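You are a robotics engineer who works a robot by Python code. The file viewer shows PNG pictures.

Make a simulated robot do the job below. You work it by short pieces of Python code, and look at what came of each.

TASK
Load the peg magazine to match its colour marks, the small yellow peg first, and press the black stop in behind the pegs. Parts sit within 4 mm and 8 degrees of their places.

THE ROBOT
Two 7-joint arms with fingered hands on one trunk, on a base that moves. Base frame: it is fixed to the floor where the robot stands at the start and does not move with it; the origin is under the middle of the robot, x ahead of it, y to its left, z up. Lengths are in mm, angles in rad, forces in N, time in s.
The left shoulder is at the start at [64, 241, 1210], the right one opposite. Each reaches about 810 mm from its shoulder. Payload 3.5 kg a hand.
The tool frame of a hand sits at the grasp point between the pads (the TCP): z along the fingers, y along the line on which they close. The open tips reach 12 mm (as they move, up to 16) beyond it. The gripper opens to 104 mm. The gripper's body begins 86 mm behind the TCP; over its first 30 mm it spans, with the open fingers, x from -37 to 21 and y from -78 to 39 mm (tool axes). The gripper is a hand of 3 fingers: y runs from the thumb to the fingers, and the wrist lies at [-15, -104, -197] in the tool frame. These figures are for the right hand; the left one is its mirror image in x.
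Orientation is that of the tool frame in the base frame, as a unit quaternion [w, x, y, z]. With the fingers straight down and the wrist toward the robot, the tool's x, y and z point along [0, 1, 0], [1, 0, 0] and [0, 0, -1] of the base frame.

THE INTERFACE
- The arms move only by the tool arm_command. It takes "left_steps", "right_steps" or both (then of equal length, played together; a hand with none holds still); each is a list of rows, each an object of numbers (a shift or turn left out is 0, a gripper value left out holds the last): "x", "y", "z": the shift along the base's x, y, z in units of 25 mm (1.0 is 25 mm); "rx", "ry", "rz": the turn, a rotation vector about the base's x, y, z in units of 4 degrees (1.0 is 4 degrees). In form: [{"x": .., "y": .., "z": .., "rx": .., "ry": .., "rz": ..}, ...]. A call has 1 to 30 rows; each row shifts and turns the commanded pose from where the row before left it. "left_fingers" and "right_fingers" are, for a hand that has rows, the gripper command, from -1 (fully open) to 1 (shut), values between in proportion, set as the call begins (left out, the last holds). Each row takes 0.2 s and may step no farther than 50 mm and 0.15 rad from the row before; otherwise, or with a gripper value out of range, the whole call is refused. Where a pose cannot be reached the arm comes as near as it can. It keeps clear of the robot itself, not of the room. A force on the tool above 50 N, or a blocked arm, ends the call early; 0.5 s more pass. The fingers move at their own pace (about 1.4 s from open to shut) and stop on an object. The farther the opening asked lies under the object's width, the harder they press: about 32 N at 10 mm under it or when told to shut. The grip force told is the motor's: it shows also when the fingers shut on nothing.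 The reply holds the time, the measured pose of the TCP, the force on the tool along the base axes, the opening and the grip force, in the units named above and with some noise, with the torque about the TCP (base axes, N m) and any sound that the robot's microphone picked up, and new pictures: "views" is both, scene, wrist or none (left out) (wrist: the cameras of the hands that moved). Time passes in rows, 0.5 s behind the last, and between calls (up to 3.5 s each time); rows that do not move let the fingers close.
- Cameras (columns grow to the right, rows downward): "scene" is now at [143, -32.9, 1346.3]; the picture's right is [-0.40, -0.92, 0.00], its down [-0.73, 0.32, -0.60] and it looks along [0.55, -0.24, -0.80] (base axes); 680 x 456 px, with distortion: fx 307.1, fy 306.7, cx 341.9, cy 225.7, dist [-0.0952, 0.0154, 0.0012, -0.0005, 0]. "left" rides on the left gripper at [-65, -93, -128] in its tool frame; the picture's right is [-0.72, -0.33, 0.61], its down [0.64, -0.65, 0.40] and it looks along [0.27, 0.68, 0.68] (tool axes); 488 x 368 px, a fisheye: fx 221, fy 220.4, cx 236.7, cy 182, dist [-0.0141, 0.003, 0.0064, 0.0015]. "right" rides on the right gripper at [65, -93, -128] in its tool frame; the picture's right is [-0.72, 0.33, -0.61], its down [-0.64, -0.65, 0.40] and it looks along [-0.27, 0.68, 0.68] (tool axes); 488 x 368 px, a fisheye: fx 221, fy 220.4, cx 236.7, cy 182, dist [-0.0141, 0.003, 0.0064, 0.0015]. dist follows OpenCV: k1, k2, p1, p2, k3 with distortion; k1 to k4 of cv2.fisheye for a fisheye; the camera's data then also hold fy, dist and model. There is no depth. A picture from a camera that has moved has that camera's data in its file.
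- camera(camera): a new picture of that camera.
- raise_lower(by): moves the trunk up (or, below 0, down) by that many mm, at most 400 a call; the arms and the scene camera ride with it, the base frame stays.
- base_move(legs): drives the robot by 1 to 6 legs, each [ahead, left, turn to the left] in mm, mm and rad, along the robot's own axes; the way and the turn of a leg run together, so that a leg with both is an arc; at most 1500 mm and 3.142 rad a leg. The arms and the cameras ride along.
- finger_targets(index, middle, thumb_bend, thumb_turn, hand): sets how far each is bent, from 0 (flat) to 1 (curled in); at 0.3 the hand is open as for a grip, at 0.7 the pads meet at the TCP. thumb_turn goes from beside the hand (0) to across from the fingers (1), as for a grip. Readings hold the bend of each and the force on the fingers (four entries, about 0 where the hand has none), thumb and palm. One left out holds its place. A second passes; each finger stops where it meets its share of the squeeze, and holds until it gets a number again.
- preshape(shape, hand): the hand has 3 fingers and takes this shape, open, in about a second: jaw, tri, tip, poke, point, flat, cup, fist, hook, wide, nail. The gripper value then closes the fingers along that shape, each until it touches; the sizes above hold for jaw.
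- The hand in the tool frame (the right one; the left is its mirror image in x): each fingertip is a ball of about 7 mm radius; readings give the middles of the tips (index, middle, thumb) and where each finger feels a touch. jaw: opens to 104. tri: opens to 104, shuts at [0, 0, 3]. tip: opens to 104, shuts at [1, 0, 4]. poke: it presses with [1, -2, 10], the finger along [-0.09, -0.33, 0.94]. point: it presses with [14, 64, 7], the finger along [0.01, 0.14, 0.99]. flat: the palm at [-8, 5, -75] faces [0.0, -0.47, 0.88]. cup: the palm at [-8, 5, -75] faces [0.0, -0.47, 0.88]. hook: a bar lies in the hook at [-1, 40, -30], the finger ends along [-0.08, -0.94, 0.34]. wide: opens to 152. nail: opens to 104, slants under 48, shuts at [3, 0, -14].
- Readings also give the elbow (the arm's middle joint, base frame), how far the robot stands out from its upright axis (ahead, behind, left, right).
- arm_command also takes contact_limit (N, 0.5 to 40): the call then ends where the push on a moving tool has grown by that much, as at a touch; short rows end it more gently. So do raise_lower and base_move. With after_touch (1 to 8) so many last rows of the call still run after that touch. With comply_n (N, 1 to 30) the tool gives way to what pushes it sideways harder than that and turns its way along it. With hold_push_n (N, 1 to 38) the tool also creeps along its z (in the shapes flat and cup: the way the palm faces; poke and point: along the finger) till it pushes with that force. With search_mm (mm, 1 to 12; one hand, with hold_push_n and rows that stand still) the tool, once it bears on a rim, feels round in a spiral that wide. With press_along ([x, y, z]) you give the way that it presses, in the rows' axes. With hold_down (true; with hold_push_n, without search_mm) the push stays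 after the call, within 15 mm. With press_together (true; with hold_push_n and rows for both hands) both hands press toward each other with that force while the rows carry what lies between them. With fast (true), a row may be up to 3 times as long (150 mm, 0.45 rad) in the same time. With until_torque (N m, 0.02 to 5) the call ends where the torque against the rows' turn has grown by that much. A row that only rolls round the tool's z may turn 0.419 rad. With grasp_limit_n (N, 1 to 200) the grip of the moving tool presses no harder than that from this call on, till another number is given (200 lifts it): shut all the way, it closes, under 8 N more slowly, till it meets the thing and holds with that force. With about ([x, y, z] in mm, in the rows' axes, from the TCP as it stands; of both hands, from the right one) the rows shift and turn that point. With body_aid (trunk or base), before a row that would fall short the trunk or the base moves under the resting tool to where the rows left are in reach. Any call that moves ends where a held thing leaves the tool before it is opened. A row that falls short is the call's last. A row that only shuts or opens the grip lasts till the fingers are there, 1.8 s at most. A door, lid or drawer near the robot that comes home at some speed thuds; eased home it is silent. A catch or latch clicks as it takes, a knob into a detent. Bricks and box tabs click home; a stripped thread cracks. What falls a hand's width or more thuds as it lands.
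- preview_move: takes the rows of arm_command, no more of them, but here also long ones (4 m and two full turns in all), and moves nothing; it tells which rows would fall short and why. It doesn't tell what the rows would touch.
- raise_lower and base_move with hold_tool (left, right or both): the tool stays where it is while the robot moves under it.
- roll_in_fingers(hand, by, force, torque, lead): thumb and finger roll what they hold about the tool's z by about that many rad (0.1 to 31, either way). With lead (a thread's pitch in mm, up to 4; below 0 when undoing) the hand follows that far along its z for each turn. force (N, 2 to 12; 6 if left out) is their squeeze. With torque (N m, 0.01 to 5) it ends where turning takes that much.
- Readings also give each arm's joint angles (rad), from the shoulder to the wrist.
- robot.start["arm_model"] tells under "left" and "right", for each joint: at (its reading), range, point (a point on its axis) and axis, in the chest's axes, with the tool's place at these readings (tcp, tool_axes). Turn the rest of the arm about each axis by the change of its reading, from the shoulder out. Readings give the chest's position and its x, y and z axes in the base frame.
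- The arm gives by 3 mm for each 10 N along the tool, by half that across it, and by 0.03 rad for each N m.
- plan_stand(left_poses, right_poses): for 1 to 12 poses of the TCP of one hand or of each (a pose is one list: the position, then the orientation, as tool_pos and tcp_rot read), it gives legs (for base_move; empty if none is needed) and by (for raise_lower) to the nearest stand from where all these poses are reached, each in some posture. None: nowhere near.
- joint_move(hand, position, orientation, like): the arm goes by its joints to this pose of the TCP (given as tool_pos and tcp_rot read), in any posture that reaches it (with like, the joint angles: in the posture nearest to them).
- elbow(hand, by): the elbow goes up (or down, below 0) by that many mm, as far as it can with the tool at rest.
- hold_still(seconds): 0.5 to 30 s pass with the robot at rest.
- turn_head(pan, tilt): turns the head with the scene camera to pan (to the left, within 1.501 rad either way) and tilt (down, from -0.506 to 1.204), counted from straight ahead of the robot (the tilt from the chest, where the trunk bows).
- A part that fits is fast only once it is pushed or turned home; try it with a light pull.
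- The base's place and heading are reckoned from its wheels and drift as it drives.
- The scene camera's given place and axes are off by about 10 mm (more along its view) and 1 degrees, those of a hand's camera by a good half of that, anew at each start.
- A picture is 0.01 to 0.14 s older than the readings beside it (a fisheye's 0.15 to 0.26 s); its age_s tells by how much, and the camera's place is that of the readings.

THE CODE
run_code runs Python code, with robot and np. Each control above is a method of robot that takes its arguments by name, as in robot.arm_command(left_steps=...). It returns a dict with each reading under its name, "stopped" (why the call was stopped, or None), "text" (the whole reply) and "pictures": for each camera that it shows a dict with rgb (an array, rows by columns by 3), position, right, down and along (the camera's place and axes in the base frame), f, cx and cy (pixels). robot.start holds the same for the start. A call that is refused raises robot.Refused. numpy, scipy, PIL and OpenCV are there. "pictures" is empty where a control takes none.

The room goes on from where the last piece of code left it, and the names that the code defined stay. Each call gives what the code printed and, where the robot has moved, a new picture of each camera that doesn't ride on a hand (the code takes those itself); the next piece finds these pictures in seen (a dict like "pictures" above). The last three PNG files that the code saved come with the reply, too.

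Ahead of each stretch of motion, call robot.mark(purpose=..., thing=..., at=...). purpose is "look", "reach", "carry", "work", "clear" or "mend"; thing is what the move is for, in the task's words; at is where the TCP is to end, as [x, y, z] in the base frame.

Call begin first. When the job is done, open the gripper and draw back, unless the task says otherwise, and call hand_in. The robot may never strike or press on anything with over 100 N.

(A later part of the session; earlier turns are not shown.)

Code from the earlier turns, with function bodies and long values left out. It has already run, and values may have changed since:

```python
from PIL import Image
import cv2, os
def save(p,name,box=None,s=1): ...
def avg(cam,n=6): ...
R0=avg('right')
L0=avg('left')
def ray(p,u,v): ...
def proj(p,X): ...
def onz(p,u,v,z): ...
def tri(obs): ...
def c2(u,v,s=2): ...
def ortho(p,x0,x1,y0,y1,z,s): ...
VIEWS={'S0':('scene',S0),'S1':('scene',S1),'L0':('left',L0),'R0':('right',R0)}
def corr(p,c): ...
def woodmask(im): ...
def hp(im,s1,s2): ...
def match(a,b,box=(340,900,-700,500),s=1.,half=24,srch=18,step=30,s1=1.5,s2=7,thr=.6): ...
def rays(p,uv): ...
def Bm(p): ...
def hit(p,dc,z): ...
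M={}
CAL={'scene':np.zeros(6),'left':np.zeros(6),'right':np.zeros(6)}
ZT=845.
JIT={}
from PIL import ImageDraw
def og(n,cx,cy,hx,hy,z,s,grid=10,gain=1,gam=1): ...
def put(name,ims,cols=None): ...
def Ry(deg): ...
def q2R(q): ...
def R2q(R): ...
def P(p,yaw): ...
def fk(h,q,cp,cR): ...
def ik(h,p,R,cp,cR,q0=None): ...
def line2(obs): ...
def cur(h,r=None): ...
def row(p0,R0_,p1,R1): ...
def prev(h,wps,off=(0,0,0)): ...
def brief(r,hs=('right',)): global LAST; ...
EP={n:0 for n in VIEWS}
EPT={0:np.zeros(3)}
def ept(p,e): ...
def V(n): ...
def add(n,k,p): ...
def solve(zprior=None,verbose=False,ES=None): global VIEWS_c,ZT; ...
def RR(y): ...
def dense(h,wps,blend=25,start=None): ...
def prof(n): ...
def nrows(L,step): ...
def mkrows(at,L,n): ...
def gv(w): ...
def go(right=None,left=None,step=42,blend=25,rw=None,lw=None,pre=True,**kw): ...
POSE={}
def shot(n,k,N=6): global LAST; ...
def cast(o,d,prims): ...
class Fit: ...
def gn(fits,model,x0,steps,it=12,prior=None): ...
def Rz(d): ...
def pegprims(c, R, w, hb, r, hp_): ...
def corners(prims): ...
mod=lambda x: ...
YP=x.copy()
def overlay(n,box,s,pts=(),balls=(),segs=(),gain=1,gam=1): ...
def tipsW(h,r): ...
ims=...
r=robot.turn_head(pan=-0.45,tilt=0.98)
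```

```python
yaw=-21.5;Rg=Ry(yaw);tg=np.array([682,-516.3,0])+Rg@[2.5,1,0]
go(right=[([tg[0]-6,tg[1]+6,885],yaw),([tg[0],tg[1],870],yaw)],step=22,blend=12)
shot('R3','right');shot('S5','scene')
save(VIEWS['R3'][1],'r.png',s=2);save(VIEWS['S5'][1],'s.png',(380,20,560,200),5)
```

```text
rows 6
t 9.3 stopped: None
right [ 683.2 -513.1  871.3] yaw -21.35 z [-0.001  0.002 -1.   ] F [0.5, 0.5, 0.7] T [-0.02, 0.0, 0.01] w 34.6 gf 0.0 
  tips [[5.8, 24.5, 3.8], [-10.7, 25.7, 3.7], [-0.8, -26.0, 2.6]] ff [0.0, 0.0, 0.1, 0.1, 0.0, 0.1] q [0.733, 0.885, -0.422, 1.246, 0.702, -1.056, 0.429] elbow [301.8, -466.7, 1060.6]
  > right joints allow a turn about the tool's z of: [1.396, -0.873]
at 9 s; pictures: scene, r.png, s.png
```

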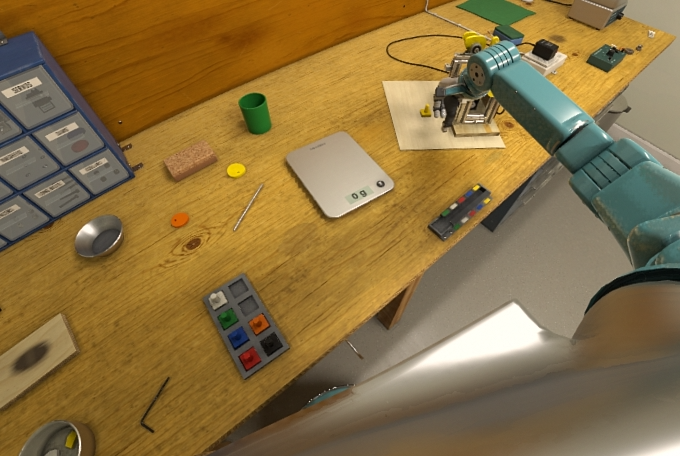

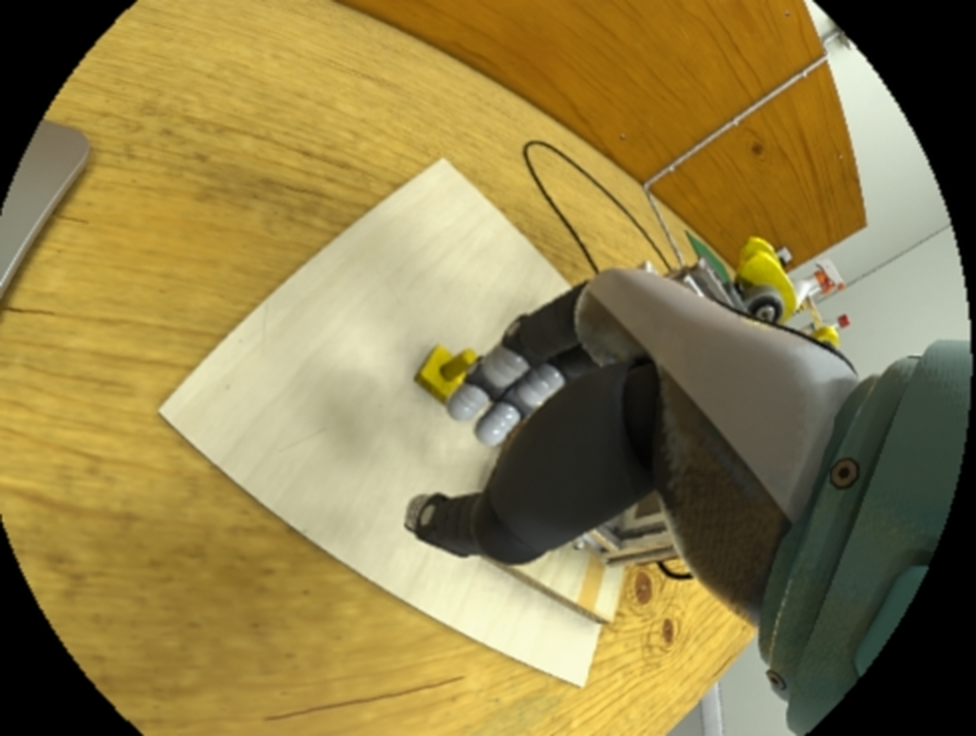

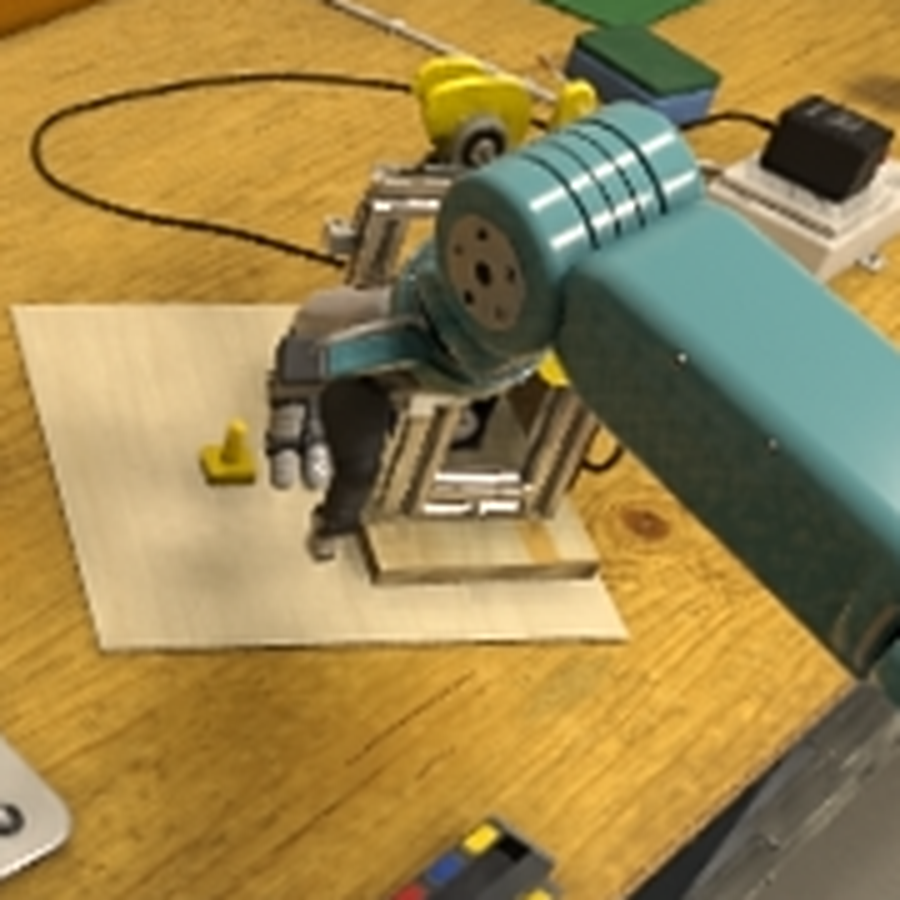

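```python
import warnings;warnings.filterwarnings('ignore')
for k in [('R3','R2'),('R3','S4'),('R3','R1')]: M[k]=match(*k,box=(480,950,-750,-200),srch=6,s1=1.5,s2=8,half=18,step=18)
for k in [('S4','S2'),('S4','S0')]: M[k]=match(*k,srch=6,s1=2,s2=9,step=45)
M['S5','S4']=match('S5','S4',srch=4,s1=2,s2=9,step=60)
solve()
print(tri([(V('R3'),*c2(440,375)),(V('S5'),380+228/5-.5,20+463/5-.5)]))
def fingermask(n,thr=45):
    im=VIEWS[n][1]['rgb'];sat=im.max(2)-im.min(2)
    return im,sat
x=YP.copy();x[:3]=tri([(V('R3'),*c2(442,373)),(V('S5'),380+229/5-.5,20+461/5-.5)])[0]
def polymask(polys,shape=(368,488)):
    m=np.ones(shape,np.uint8)
    for pl in polys: cv2.fillPoly(m,[np.round(np.array(pl)).astype(np.int32)],0)
    return m>0
mk=polymask([[(222,201),(226,193),(231,189),(234,182),(240,175),(260,160),(270,230),(225,215)]])
for _ in range(2):
    fs=[Fit('R3',corners(mod(x)),pad=3,mask=mk),Fit('S5',corners(mod(x)),pad=3)]
    x,e=gn(fs,mod,x,[.3,.3,.3,1,0,0,0,0]);print(x,e)
YP2=x.copy();put('a.png',[f.show(300) for f in fs],2)
put('b.png',[ortho(V(n),330,950,-700,500,ZT,0.7) for n in ('S4','S5')])
put('c.png',[og(n,750,-560,110,90,ZT+12,3,grid=20) for n in ('S0','S5','R3')])
```

```text
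{'scene': array([ 5.933,  2.344, -1.451, -0.019, -0.016,  0.002]), 'left': array([-4.356,  2.045,  6.741,  0.002,  0.001,  0.001]), 'right': array([ 2.834, -3.364,  0.639,  0.   , -0.01 ,  0.001])} ZT 815.5 {0: array([ 1.652, -0.351,  0.001])} 
sd [0.635 1.482 1.792 0.001 0.001 0.001 1.231 1.26  1.846 0.001 0.001 0.001
 1.674 0.929 1.625 0.001 0.001 0.001 2.376]
(array([ 726.5, -499.4,  863.4]), [5.9, 5.9])
[ 741.054 -521.196  840.58   -20.872   25.115    8.11     4.938   22.21 ] 13.21522694702069
[ 749.011 -527.517  828.696  -20.799   25.115    8.11     4.938   22.21 ] 13.611589943082766
at 9 s; pictures: a.png, b.png, c.png
```

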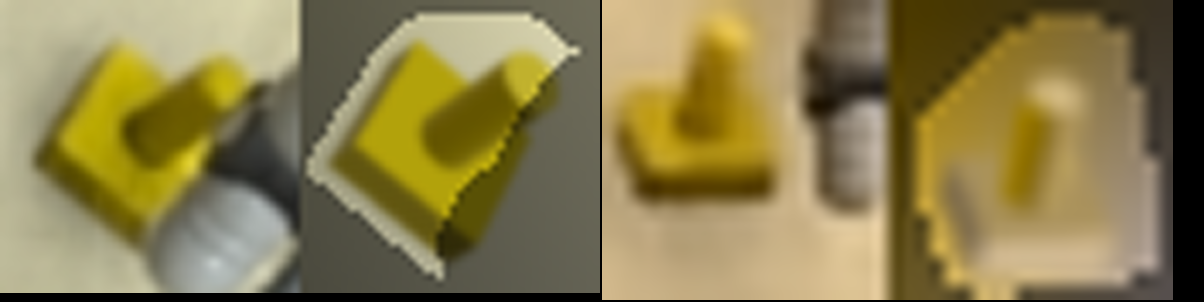

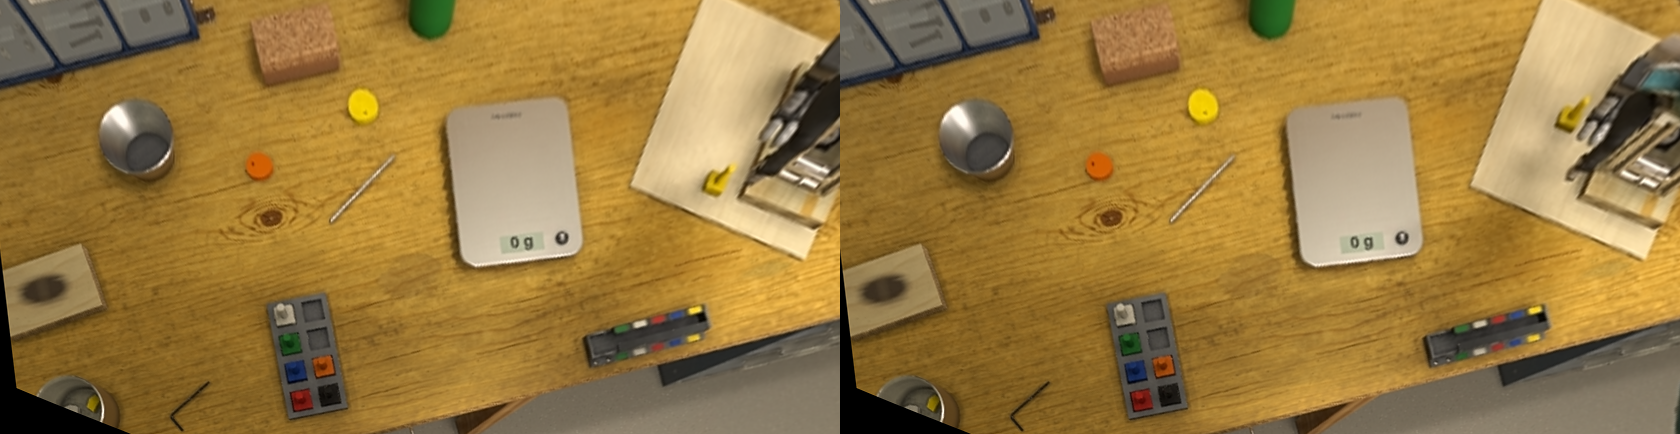

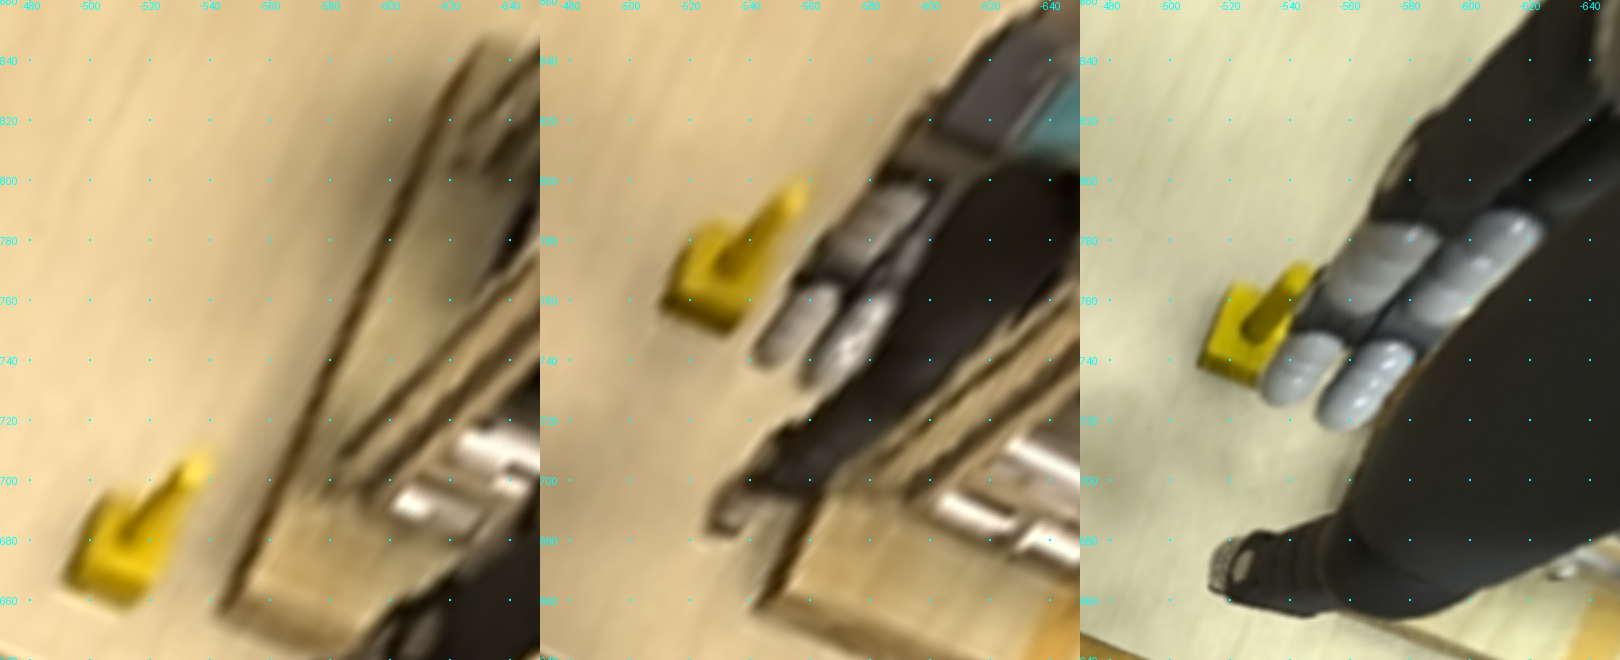

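```python
shot('R4','right');shot('S6','scene')
put('c.png',[og(n,770,-550,90,70,ZT+10,3.5,grid=20) for n in ('S5','S6','R4')])
```

```text
at 9 s; pictures: c.png
```

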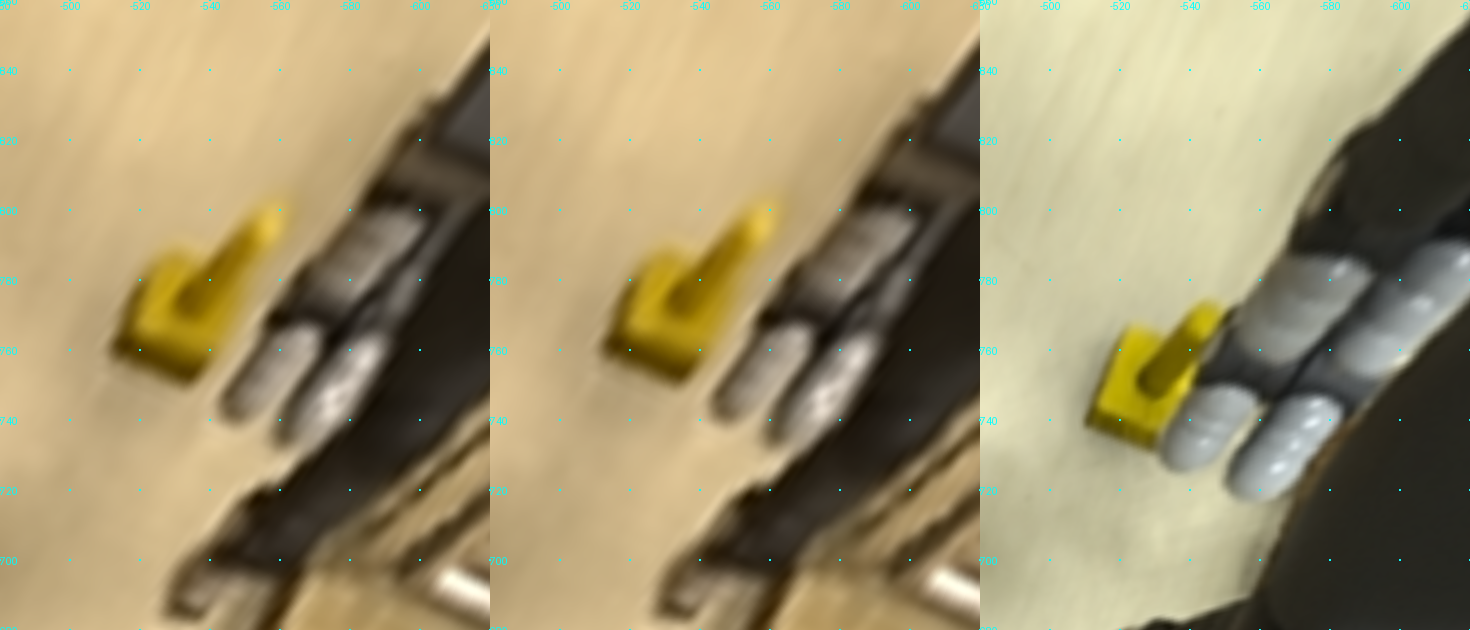

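```python
robot.mark(purpose='look',thing='small yellow peg',at=[683,-513,871])
r=robot.hold_still(seconds=1.0);brief(r)
shot('R4','right');shot('S6','scene')
put('c.png',[og(n,790,-550,90,70,ZT+10,3.5,grid=20) for n in ('S5','S6','R4')])
```

```text
t 10.3 stopped: None
right [ 683.3 -513.1  871.3] yaw -21.60 z [-0.001  0.002 -1.   ] F [0.3, 0.4, -0.2] T [0.04, 0.04, 0.01] w 34.6 gf 0.0 
  tips [[5.8, 24.5, 3.8], [-10.7, 25.7, 3.7], [-0.8, -26.0, 2.6]] ff [0.0, 0.1, 0.0, 0.0, 0.0, 0.0] q [0.733, 0.885, -0.422, 1.246, 0.702, -1.056, 0.431] elbow [301.8, -466.7, 1060.6]
  > left_mean force: [-0.07, 0.0, 0.02]
  > right_mean force: [-0.03, -0.16, 0.13]
at 10 s; pictures: scene, c.png
```

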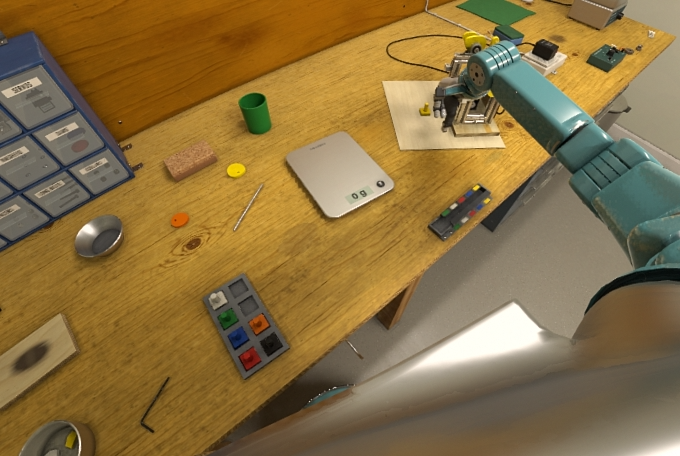

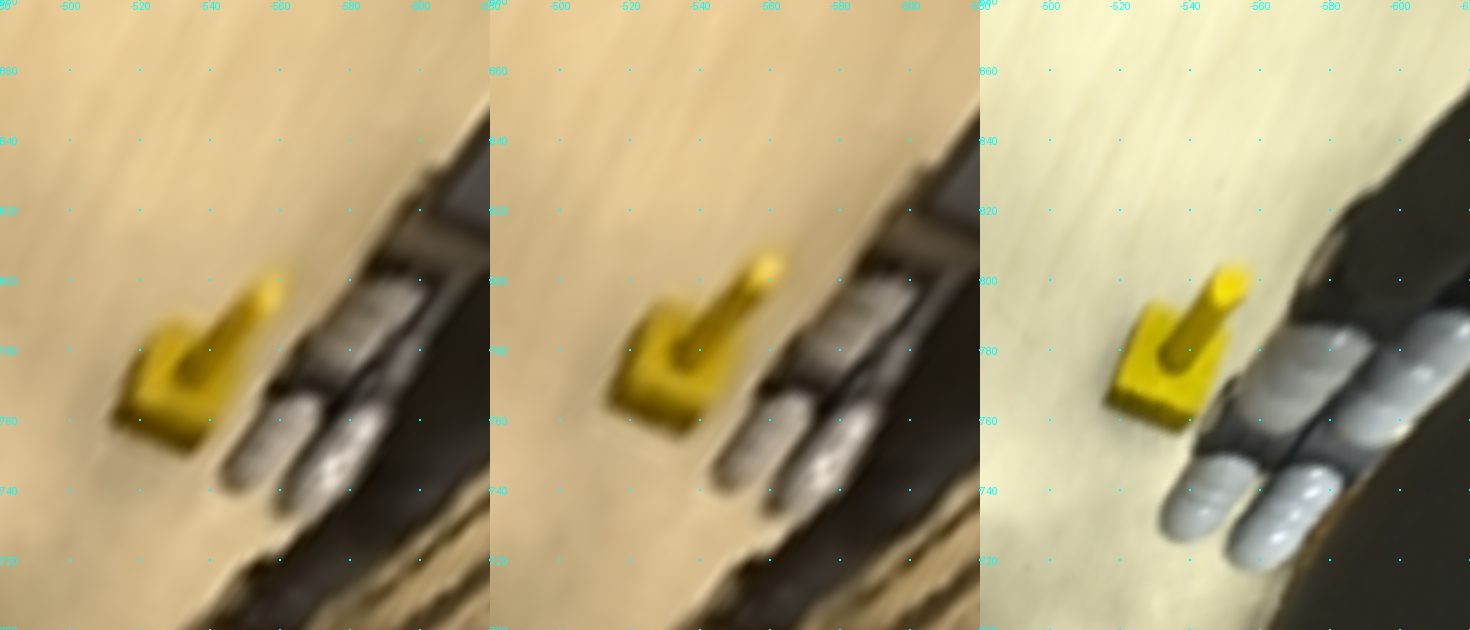

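```python
for k in [('R3','R2'),('R3','S4'),('R3','R1')]: pass
JIT['R4']=JIT['R3'].copy();JIT['S6']=JIT['S5'].copy()
x=YP.copy();x[:3]=[777,-536,825.5]
for _ in range(2):
    fs=[Fit('R4',corners(mod(x)),pad=3),Fit('S6',corners(mod(x)),pad=3)]
    x,e=gn(fs,mod,x,[.3,.3,.3,1,0,0,0,0]);print(x,e)
YP2=x.copy();put('a.png',[f.show(300) for f in fs],2)
ims=[]
for n,box in (('R0',(0,150,130,368)),('L0',(358,150,488,368))):
    segs=[[[r*np.cos(t),r*np.sin(t),750] for t in np.linspace(-1.5,1.5,20)] for r in (120,160,200)]
    ims.append(overlay(n,box,4,segs=segs))
put('b.png',ims)
for sh in [(15,-100),(20,-110),(0,-120)]:
    off=np.array([sh[0],sh[1],0]);print(sh)
    prev('right',[([779,-533,875],-21),([779,-533,840],-21),([779,-533,880],-21),([600,-430,890],-5),([450,-352,875],13.5),([450,-352,840],13.5),([480,-478,840],13.5),([480,-478,880],13.5),([450,-150,890],70),([378,63,880],100),([378,63,840],100),([496,87,840],100)],off)
x=None
```

```text
[ 778.259 -535.327  824.951  -21.11    25.115    8.11     4.938   22.21 ] 10.540465858284836
[ 778.023 -535.154  825.104  -21.453   25.115    8.11     4.938   22.21 ] 9.805689682600553
(15, -100)
right hand would fall short: row 5 (row 5: joint 4 at its end (1 is at the shoulder); short by 17.0 mm and 0.035 rad; another posture of the arm reaches the last pose; with body_aid the robot looks for a place from which the rows are in reach)
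right fingertips at the last pose, as now bent (base frame): [[470.0, 210.0, 835.0], [487.0, 213.0, 835.0], [485.0, 161.0, 836.0]]
(20, -110)
right hand would fall short: row 5 (row 5: joint 4 at its end (1 is at the shoulder); short by 26.0 mm and 0.052 rad; another posture of the arm reaches the last pose; with body_aid the robot looks for a place from which the rows are in reach)
right fingertips at the last pose, as now bent (base frame): [[465.0, 220.0, 835.0], [482.0, 223.0, 835.0], [480.0, 171.0, 836.0]]
(0, -120)
right hand would fall short: row 5 (row 5: joint 4 at its end (1 is at the shoulder); short by 5.0 mm and 0.0 rad; another posture of the arm reaches the last pose; with body_aid the robot looks for a place from which the rows are in reach)
right fingertips at the last pose, as now bent (base frame): [[485.0, 230.0, 835.0], [502.0, 233.0, 835.0], [500.0, 181.0, 836.0]]
at 10 s; pictures: scene, a.png, b.png
```

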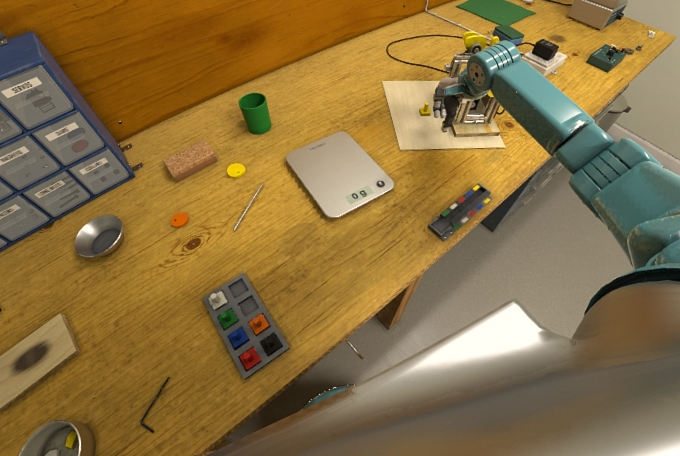

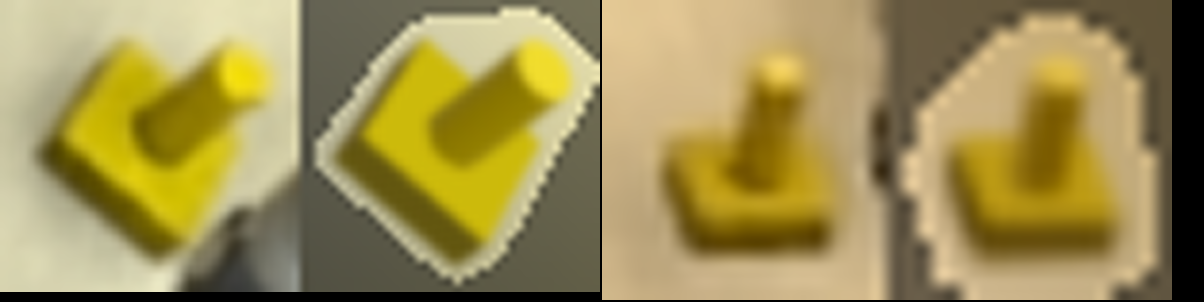

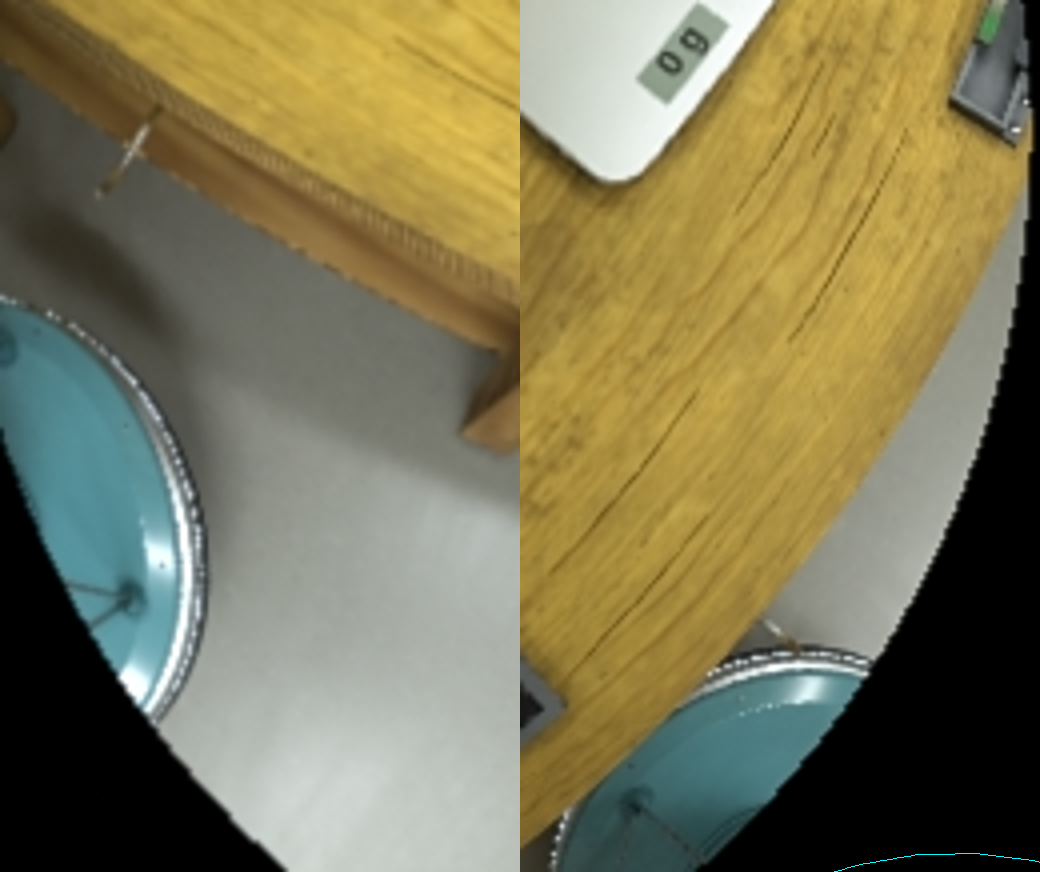

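```python
robot.mark(purpose='reach',thing='small yellow peg',at=[683,-513,871])
r=robot.base_move(legs=[[0,-115,0]],hold_tool='both');brief(r,('left','right'));print(r['robot x, y, heading'],r['chest position'])
EPT[1]=np.zeros(3);CUREP=2
shot('R5','right');shot('S7','scene');shot('L3','left')
save(VIEWS['R5'][1],'r.png',s=2)
```

```text
t 13.4 stopped: None
left [619.7 469.6 949.7] yaw 33.13 z [ 0.002 -0.005 -1.   ] F [0.7, 0.0, 0.5] T [0.01, 0.0, 0.0] w 43.5 gf 0.1 
  tips [[-6.1, 29.2, 4.0], [11.2, 29.8, 3.7], [0.4, -29.5, 3.6]] ff [0.0, 0.0, 0.0, 0.0, 0.0, 0.0] q [1.319, 1.382, -1.333, 1.456, 1.056, -0.946, 0.827] elbow [248.2, 414.4, 1186.4]
right [ 683.5 -513.2  871.3] yaw -21.60 z [-0.001  0.002 -1.   ] F [0.1, -0.5, 0.0] T [-0.01, 0.01, -0.01] w 34.6 gf 0.1 
  tips [[5.8, 24.5, 3.8], [-10.7, 25.7, 3.7], [-0.8, -26.0, 2.6]] ff [0.0, 0.0, 0.1, 0.1, 0.0, 0.1] q [0.7, 0.763, -0.485, 1.524, 0.482, -1.257, 0.717] elbow [310.9, -557.2, 1035.6]
[101.5, -115.3, 0.001] [146.6, -115.5, 1212.1]
at 13 s; pictures: scene, r.png
```

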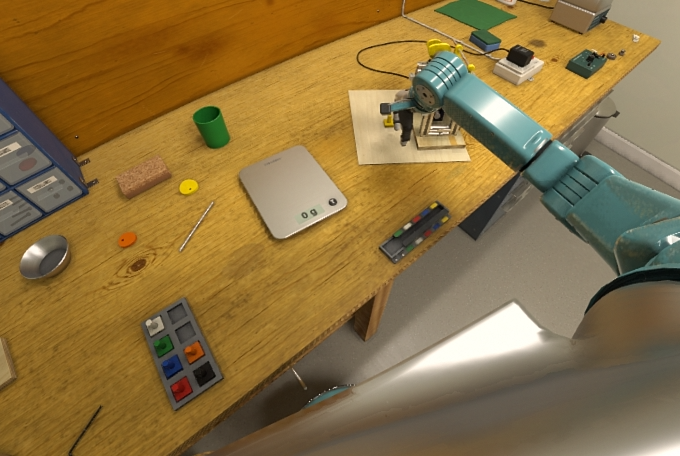

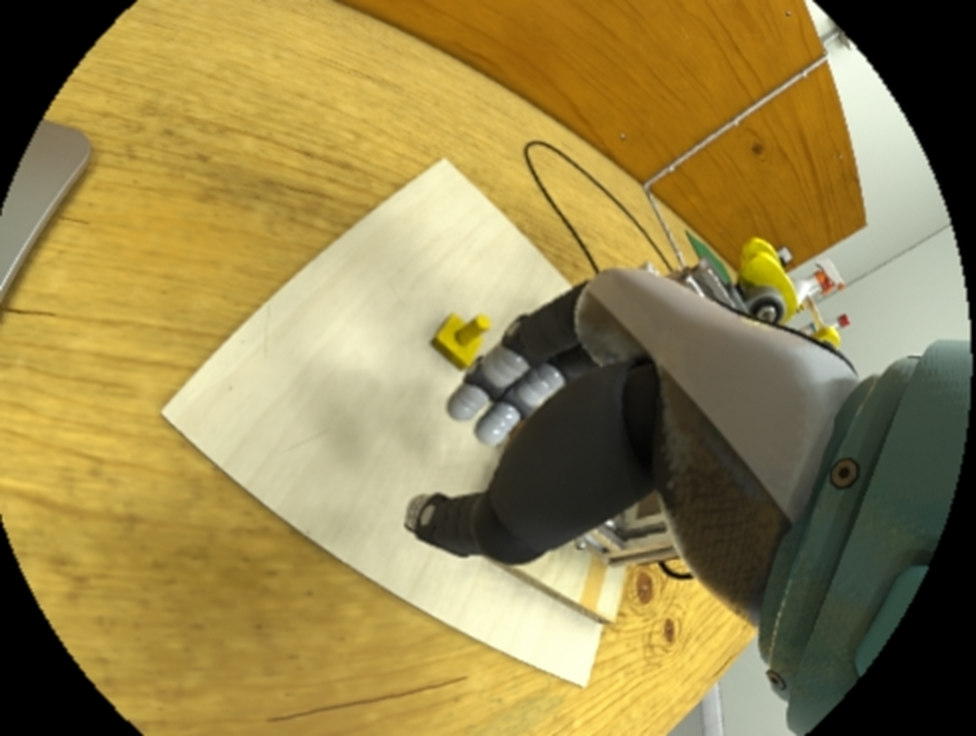

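```python
for k in [('R5','R3'),('R5','S7')]: M[k]=match(*k,box=(480,950,-750,-200),srch=6,s1=1.5,s2=8,half=18,step=24)
for k in [('S7','S4'),('S7','S0')]: M[k]=match(*k,srch=6,s1=2,s2=9,step=45)
for k in [('L3','L2'),('L3','S3')]: M[k]=match(*k,box=(400,850,150,540),srch=6,s1=2,s2=9,half=18,step=24)
solve()
x=YP2.copy()
for _ in range(2):
    fs=[Fit('R5',corners(mod(x)),pad=3),Fit('R2',corners(mod(YP)),pad=3)][:1]
    x[2]=ZT+9.8
    x,e=gn(fs,mod,x,[.3,.3,0,1,0,0,0,0]);print(x,e)
YP2=x.copy()
yaw=-21.4;Rg=Ry(yaw);tg=np.array([x[0],x[1],0])+Rg@[2.5,1,0]
robot.mark(purpose='reach',thing='small yellow peg',at=[float(tg[0]),float(tg[1]),866])
go(right=[([tg[0]-20,tg[1]+6,873],yaw),([tg[0],tg[1],866],yaw)],step=28,blend=12)
shot('R6','right');shot('S8','scene')
save(VIEWS['R6'][1],'r.png',s=2)
```

```text
{'scene': array([ 6.323,  1.588, -1.816, -0.019, -0.016,  0.002]), 'left': array([-4.978,  1.73 ,  5.906,  0.001,  0.   , -0.   ]), 'right': array([ 3.634, -4.123, -0.28 ,  0.   , -0.01 ,  0.   ])} ZT 817.6 {0: array([ 1.357, -2.184,  0.   ]), 1: array([-0.708, -1.88 , -0.001])} 
sd [0.6   1.422 1.746 0.001 0.001 0.001 1.203 1.207 1.8   0.001 0.001 0.001
 1.621 0.912 1.574 0.001 0.001 0.001 2.29 ]
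[ 776.428 -537.081  827.399  -22.014   25.115    8.11     4.938   22.21 ] 8.944194649088962
[ 776.46  -537.066  827.399  -21.925   25.115    8.11     4.938   22.21 ] 11.156532935909159
rows 6
t 14.9 stopped: None
right [ 776.9 -535.6  865.4] yaw -21.35 z [-0.002  0.003 -1.   ] F [1.1, 0.1, 0.4] T [0.01, 0.0, 0.04] w 34.6 gf 0.0 
  tips [[5.8, 24.5, 3.8], [-10.7, 25.7, 3.7], [-0.8, -26.0, 2.6]] ff [0.0, 0.0, 0.0, 0.0, 0.0, 0.0] q [1.056, 0.52, -0.548, 0.834, 0.478, -1.023, 0.442] elbow [397.6, -495.3, 1070.4]
  > right joints allow a turn about the tool's z of: [0.698, -0.524]
at 15 s; pictures: scene, r.png
```

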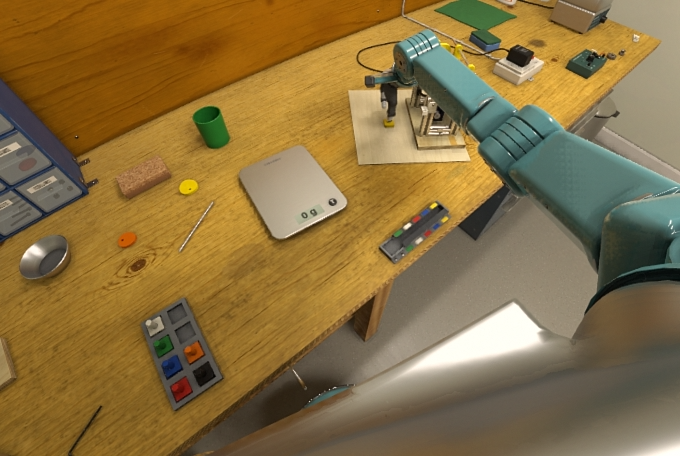

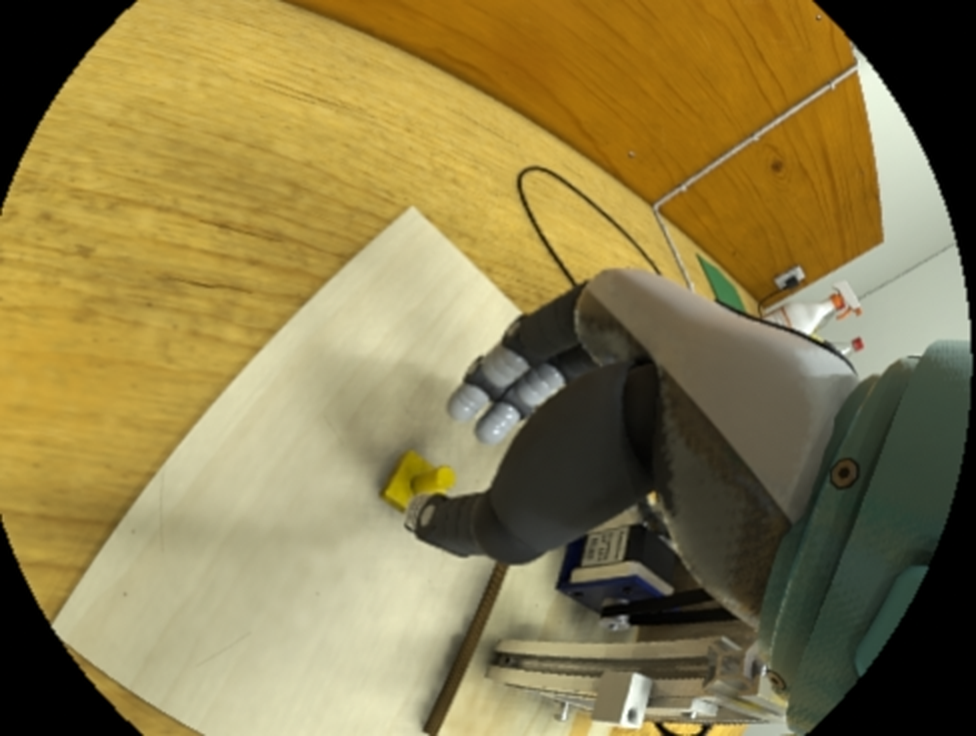

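```python
for k in [('R6','R5'),('R6','R2'),('R6','S7')]: M[k]=match(*k,box=(560,1000,-750,-250),srch=6,s1=1.5,s2=8,half=16,step=16);print(len(M[k]))
solve()
B0=np.array([[-0.7195,0.3262,-0.6131],[-0.6412,-0.6520,0.4040],[-0.2688,0.6838,0.6784]]).T
def TC(h,rgb=None):
    p=dict(R0 if h=='right' else L0)
    if h=='right': p['position']=np.array([65.,-93,-128.3]);p['right'],p['down'],p['along']=B0.T
    else: p['position']=np.array([-65.,-93,-128.3]);p['right']=B0[:,0]*[1,-1,-1];p['down']=B0[:,1]*[-1,1,1];p['along']=B0[:,2]*[-1,1,1]
    p=corr(p,CAL[h]);p['position']=p['position']+TCO[h]
    if rgb is not None: p['rgb']=rgb
    return p
TCO={'right':np.zeros(3),'left':np.zeros(3)}
def toolpose(n):
    h=VIEWS[n][0];c=V(n);t=TC(h);R=Bm(c)@Bm(t).T;return c['position']-R@t['position'],R
def pm(n,extra=()):
    im=VIEWS[n][1]['rgb'];return polymask(extra)
mk=polymask([[(201,262),(203,251),(208,246),(216,245),(224,247),(240,244),(245,280),(205,280)]])
x=YP2.copy()
for _ in range(2):
    fs=[Fit('R5',corners(mod(x)),pad=3),Fit('R6',corners(mod(x)),pad=3,mask=mk)]
    x,e=gn(fs,mod,x,[.3,.3,.3,1,.3,.3,.2,.3]);print(x,e)
YP2=x.copy();put('a.png',[f.show(300) for f in fs],2)
p,R=toolpose('R6');print('tool by cam',p,'read',cur('right')[0],'peg in tool',R.T@(x[:3]-p))
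ims=[overlay(TC('right',VIEWS[n][1]['rgb']),(170,160,280,320),5,balls=[(np.array(t),7) for t in POSE[n]['right_fingertips']]) for n in ('R0','R6')]
put('b.png',ims)
```

```text
90
90
91

 {'scene': array([ 6.425,  1.597, -2.033, -0.019, -0.016,  0.002]), 'left': array([-4.979,  1.773,  5.405,  0.001,  0.   , -0.001]), 'right': array([ 3.585, -4.084, -0.601,  0.   , -0.01 ,  0.   ])} ZT 818.2 {0: array([ 1.373, -2.097,  0.   ]), 1: array([-0.818, -1.764, -0.001])} 
sd [0.59  1.408 1.735 0.001 0.001 0.001 1.194 1.182 1.786 0.001 0.001 0.001
 1.607 0.904 1.566 0.001 0.001 0.001 2.275]
[ 774.453 -535.943  829.488  -22.441   25.004    7.323    4.884   21.522] 10.34299518589197
[ 774.49  -535.934  829.391  -21.997   24.963    7.26     4.843   21.483] 10.45658341947051
tool by cam [ 778.304 -535.558  865.068] read [ 776.9 -535.6  865.4] peg in tool [-1.811 -3.283 35.685]
at 15 s; pictures: a.png, b.png
```

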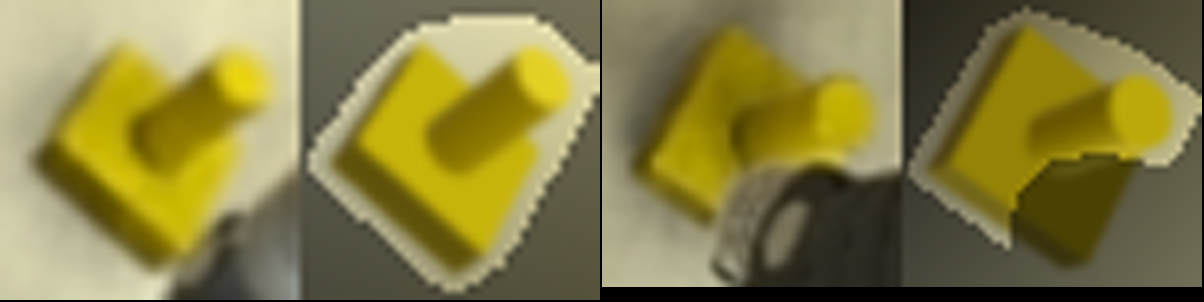

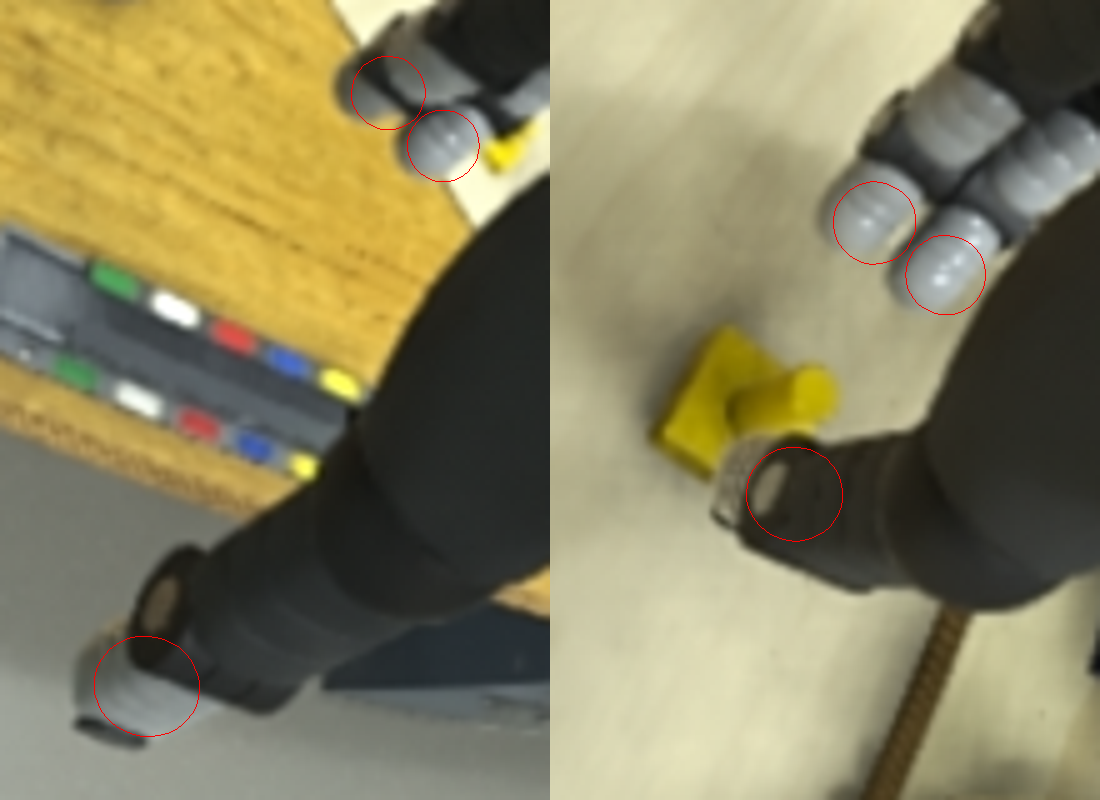

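```python
def TCn(h):
    p=dict(R0 if h=='right' else L0)
    if h=='right': p['position']=np.array([65.,-93,-128.3]);p['right'],p['down'],p['along']=B0.T
    else: p['position']=np.array([-65.,-93,-128.3]);p['right']=B0[:,0]*[1,-1,-1];p['down']=B0[:,1]*[-1,1,1];p['along']=B0[:,2]*[-1,1,1]
    return p
ims=[overlay(TC('left',VIEWS[n][1]['rgb']),(190,160,300,320),5,balls=[(np.array(t),7) for t in POSE[n]['left_fingertips']]) for n in ('L0','L3')]
put('b.png',ims)
VIEWS['TR']=('right',TCn('right'));EP['TR']=99;VIEWS['TL']=('left',TCn('left'));EP['TL']=99
EXTRA=[]
for n in ('R0','R6'):
    for t in POSE[n]['right_fingertips'][:2]:
        EXTRA.append(('TR',proj(TC('right'),t)[0]+[-2.9,-.2],np.array(t),1.2))
solve()
x=YP2.copy();x[4:]=[25,7.8,4.9,21.8]
for _ in range(2):
    fs=[Fit('R5',corners(mod(x)),pad=3),Fit('R6',corners(mod(x)),pad=3,mask=mk)]
    x,e=gn(fs,mod,x,[.3,.3,.3,1,0,0,0,0]);print(x,e)
YP2=x.copy()
p,R=toolpose('R6');print('tool by cam',p,'read',cur('right')[0],'peg in tool',R.T@(x[:3]-p))
```

```text
{'scene': array([ 7.133, -0.032, -4.051, -0.019, -0.016,  0.002]), 'left': array([-5.787,  0.29 ,  3.204,  0.002,  0.001,  0.   ]), 'right': array([ 5.811, -4.338, -2.257, -0.   , -0.009,  0.001])} ZT 820.8 {0: array([ 1.458, -1.885,  0.   ]), 1: array([-0.774, -1.686, -0.001])} 
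sd [0.413 0.584 0.821 0.001 0.001 0.001 0.667 0.637 0.882 0.001 0.001 0.001
 0.521 0.442 0.938 0.001 0.001 0.001 1.015]
[ 773.847 -536.936  831.993  -22.194   25.       7.8      4.9     21.8  ] 10.379242561023961
[ 773.94  -536.904  832.015  -21.881   25.       7.8      4.9     21.8  ] 10.7098816670918
tool by cam [ 778.315 -535.621  865.069] read [ 776.9 -535.6  865.4] peg in tool [-2.855 -3.484 33.062]
at 15 s; pictures: b.png
```

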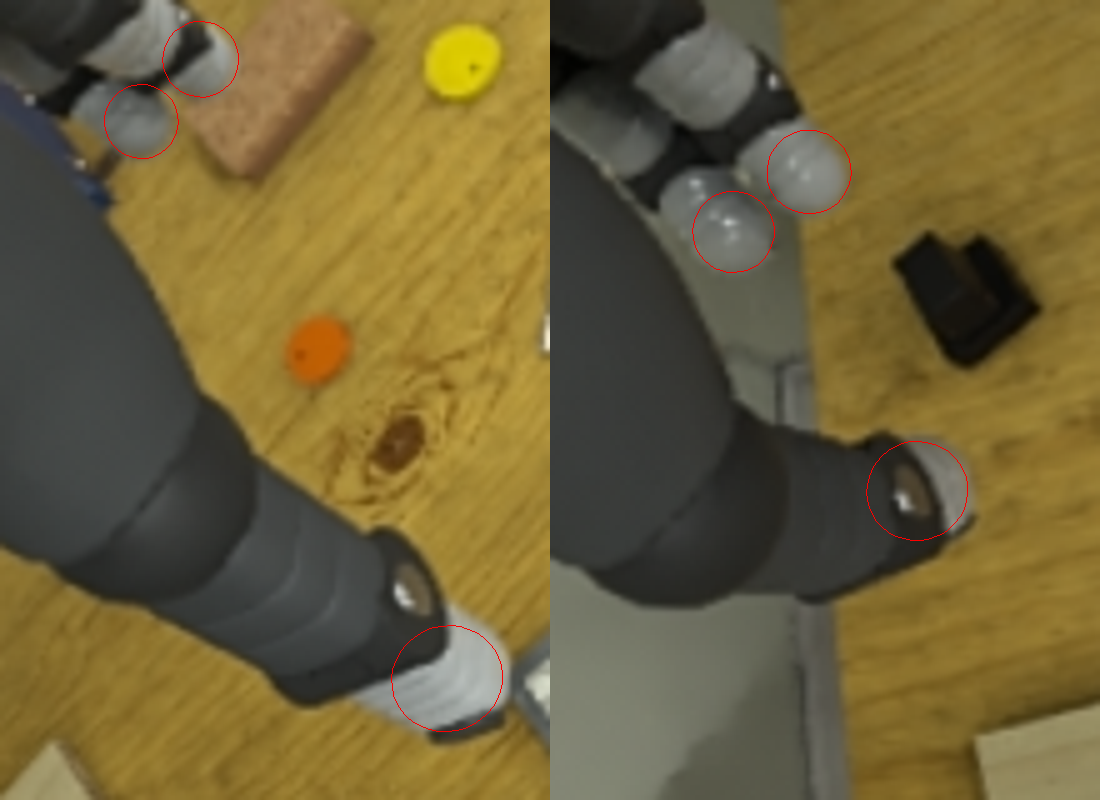

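```python
cl=dict(TC('left'));cl=corr(TCn('left'),np.array([-4.979,1.773,5.405,0.001,0,-0.001]))
for n in ('L0','L3'):
    for t in POSE[n]['left_fingertips'][:2]: EXTRA.append(('TL',proj(cl,t)[0]+[0.2,0],np.array(t),1.2))
solve()
def centroid(n,X,col,rad=6.5):
    p=V(n);u,v=proj(p,X)[0];im=p['rgb'];d=np.linalg.norm(X-p['position']);r=rad*p['f']/d*1.7
    for _ in range(4):
        U,W=np.meshgrid(np.arange(int(u-r)-1,int(u+r)+3),np.arange(int(v-r)-1,int(v+r)+3));c=im[W,U];m=(U-u)**2+(W-v)**2<r*r
        s={'g':c[...,1]-(c[...,0]+c[...,2])/2-.5*abs(c[...,0]-c[...,2])-8,'r':c[...,0]-1.8*c[...,1],'b':c[...,2]-c[...,0]-25,'w':c[...,2]-130}[col]
        w=np.maximum(s,0)*m
        if w.sum()<=0: return None
        u,v=(U*w).sum()/w.sum(),(W*w).sum()/w.sum()
    return u,v
MK={}
for side,x0,z0 in (('far',472,833),('near',427,824)):
    for i,c in enumerate('gwrb'):
        X=np.array([x0+6.1*i,-379-25.3*i+(3 if side=='near' else 0),z0]);obs=[]
        for n in ('R0','R1','S0','S1','S2','S4','S7'):
            if n=='R1' and c in 'rb': continue
            uv=centroid(n,X,c)
            if uv: obs.append((V(n),*uv))
        MK[side,c]=tri(obs)[0];print(side,c,tri(obs))
put('a.png',[og(n,465,-420,50,105,ZT+14,4,gam=.7) for n in ('S7','S4','R1','R2')],2)
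```

```text
{'scene': array([ 7.037,  0.605, -3.8  , -0.019, -0.016,  0.002]), 'left': array([-5.429,  1.179,  3.288,  0.001,  0.001, -0.   ]), 'right': array([ 5.375, -4.147, -2.23 , -0.   , -0.009,  0.   ])} ZT 820.5 {0: array([ 1.527, -1.967,  0.   ]), 1: array([-0.769, -1.696, -0.001])} 
sd [0.396 0.471 0.656 0.001 0.001 0.001 0.436 0.426 0.798 0.001 0.001 0.001
 0.462 0.379 0.806 0.001 0.001 0.001 0.874]
far g (array([ 471. , -380.2,  835.8]), [0.1, 0.1, 0.2, 0.1, 0.0, 0.1, 0.3])
far w (array([ 477.3, -405.1,  836.5]), [0.1, 0.4, 0.1, 0.3, 0.3, 0.2, 0.5])
far r (array([ 484.3, -430.9,  836.2]), [0.5, 0.3, 0.2, 0.2, 0.2, 0.4])
far b (array([ 490.2, -456.6,  835.3]), [0.6, 0.3, 0.3, 0.3, 0.2, 0.4])
near g (array([ 438. , -387.9,  824.3]), [0.5, 0.5, 0.2, 0.3, 0.1, 0.2, 0.4])
near w (array([ 443.9, -413.7,  824.4]), [0.0, 0.2, 0.7, 0.2, 0.3, 0.3])
near r (array([ 450.6, -439.1,  824.1]), [0.3, 0.1, 0.1, 0.1, 0.5])
near b (array([ 457.1, -463.5,  824.6]), [0.2, 0.2, 0.3, 0.2, 0.3])
at 15 s; pictures: a.png
```

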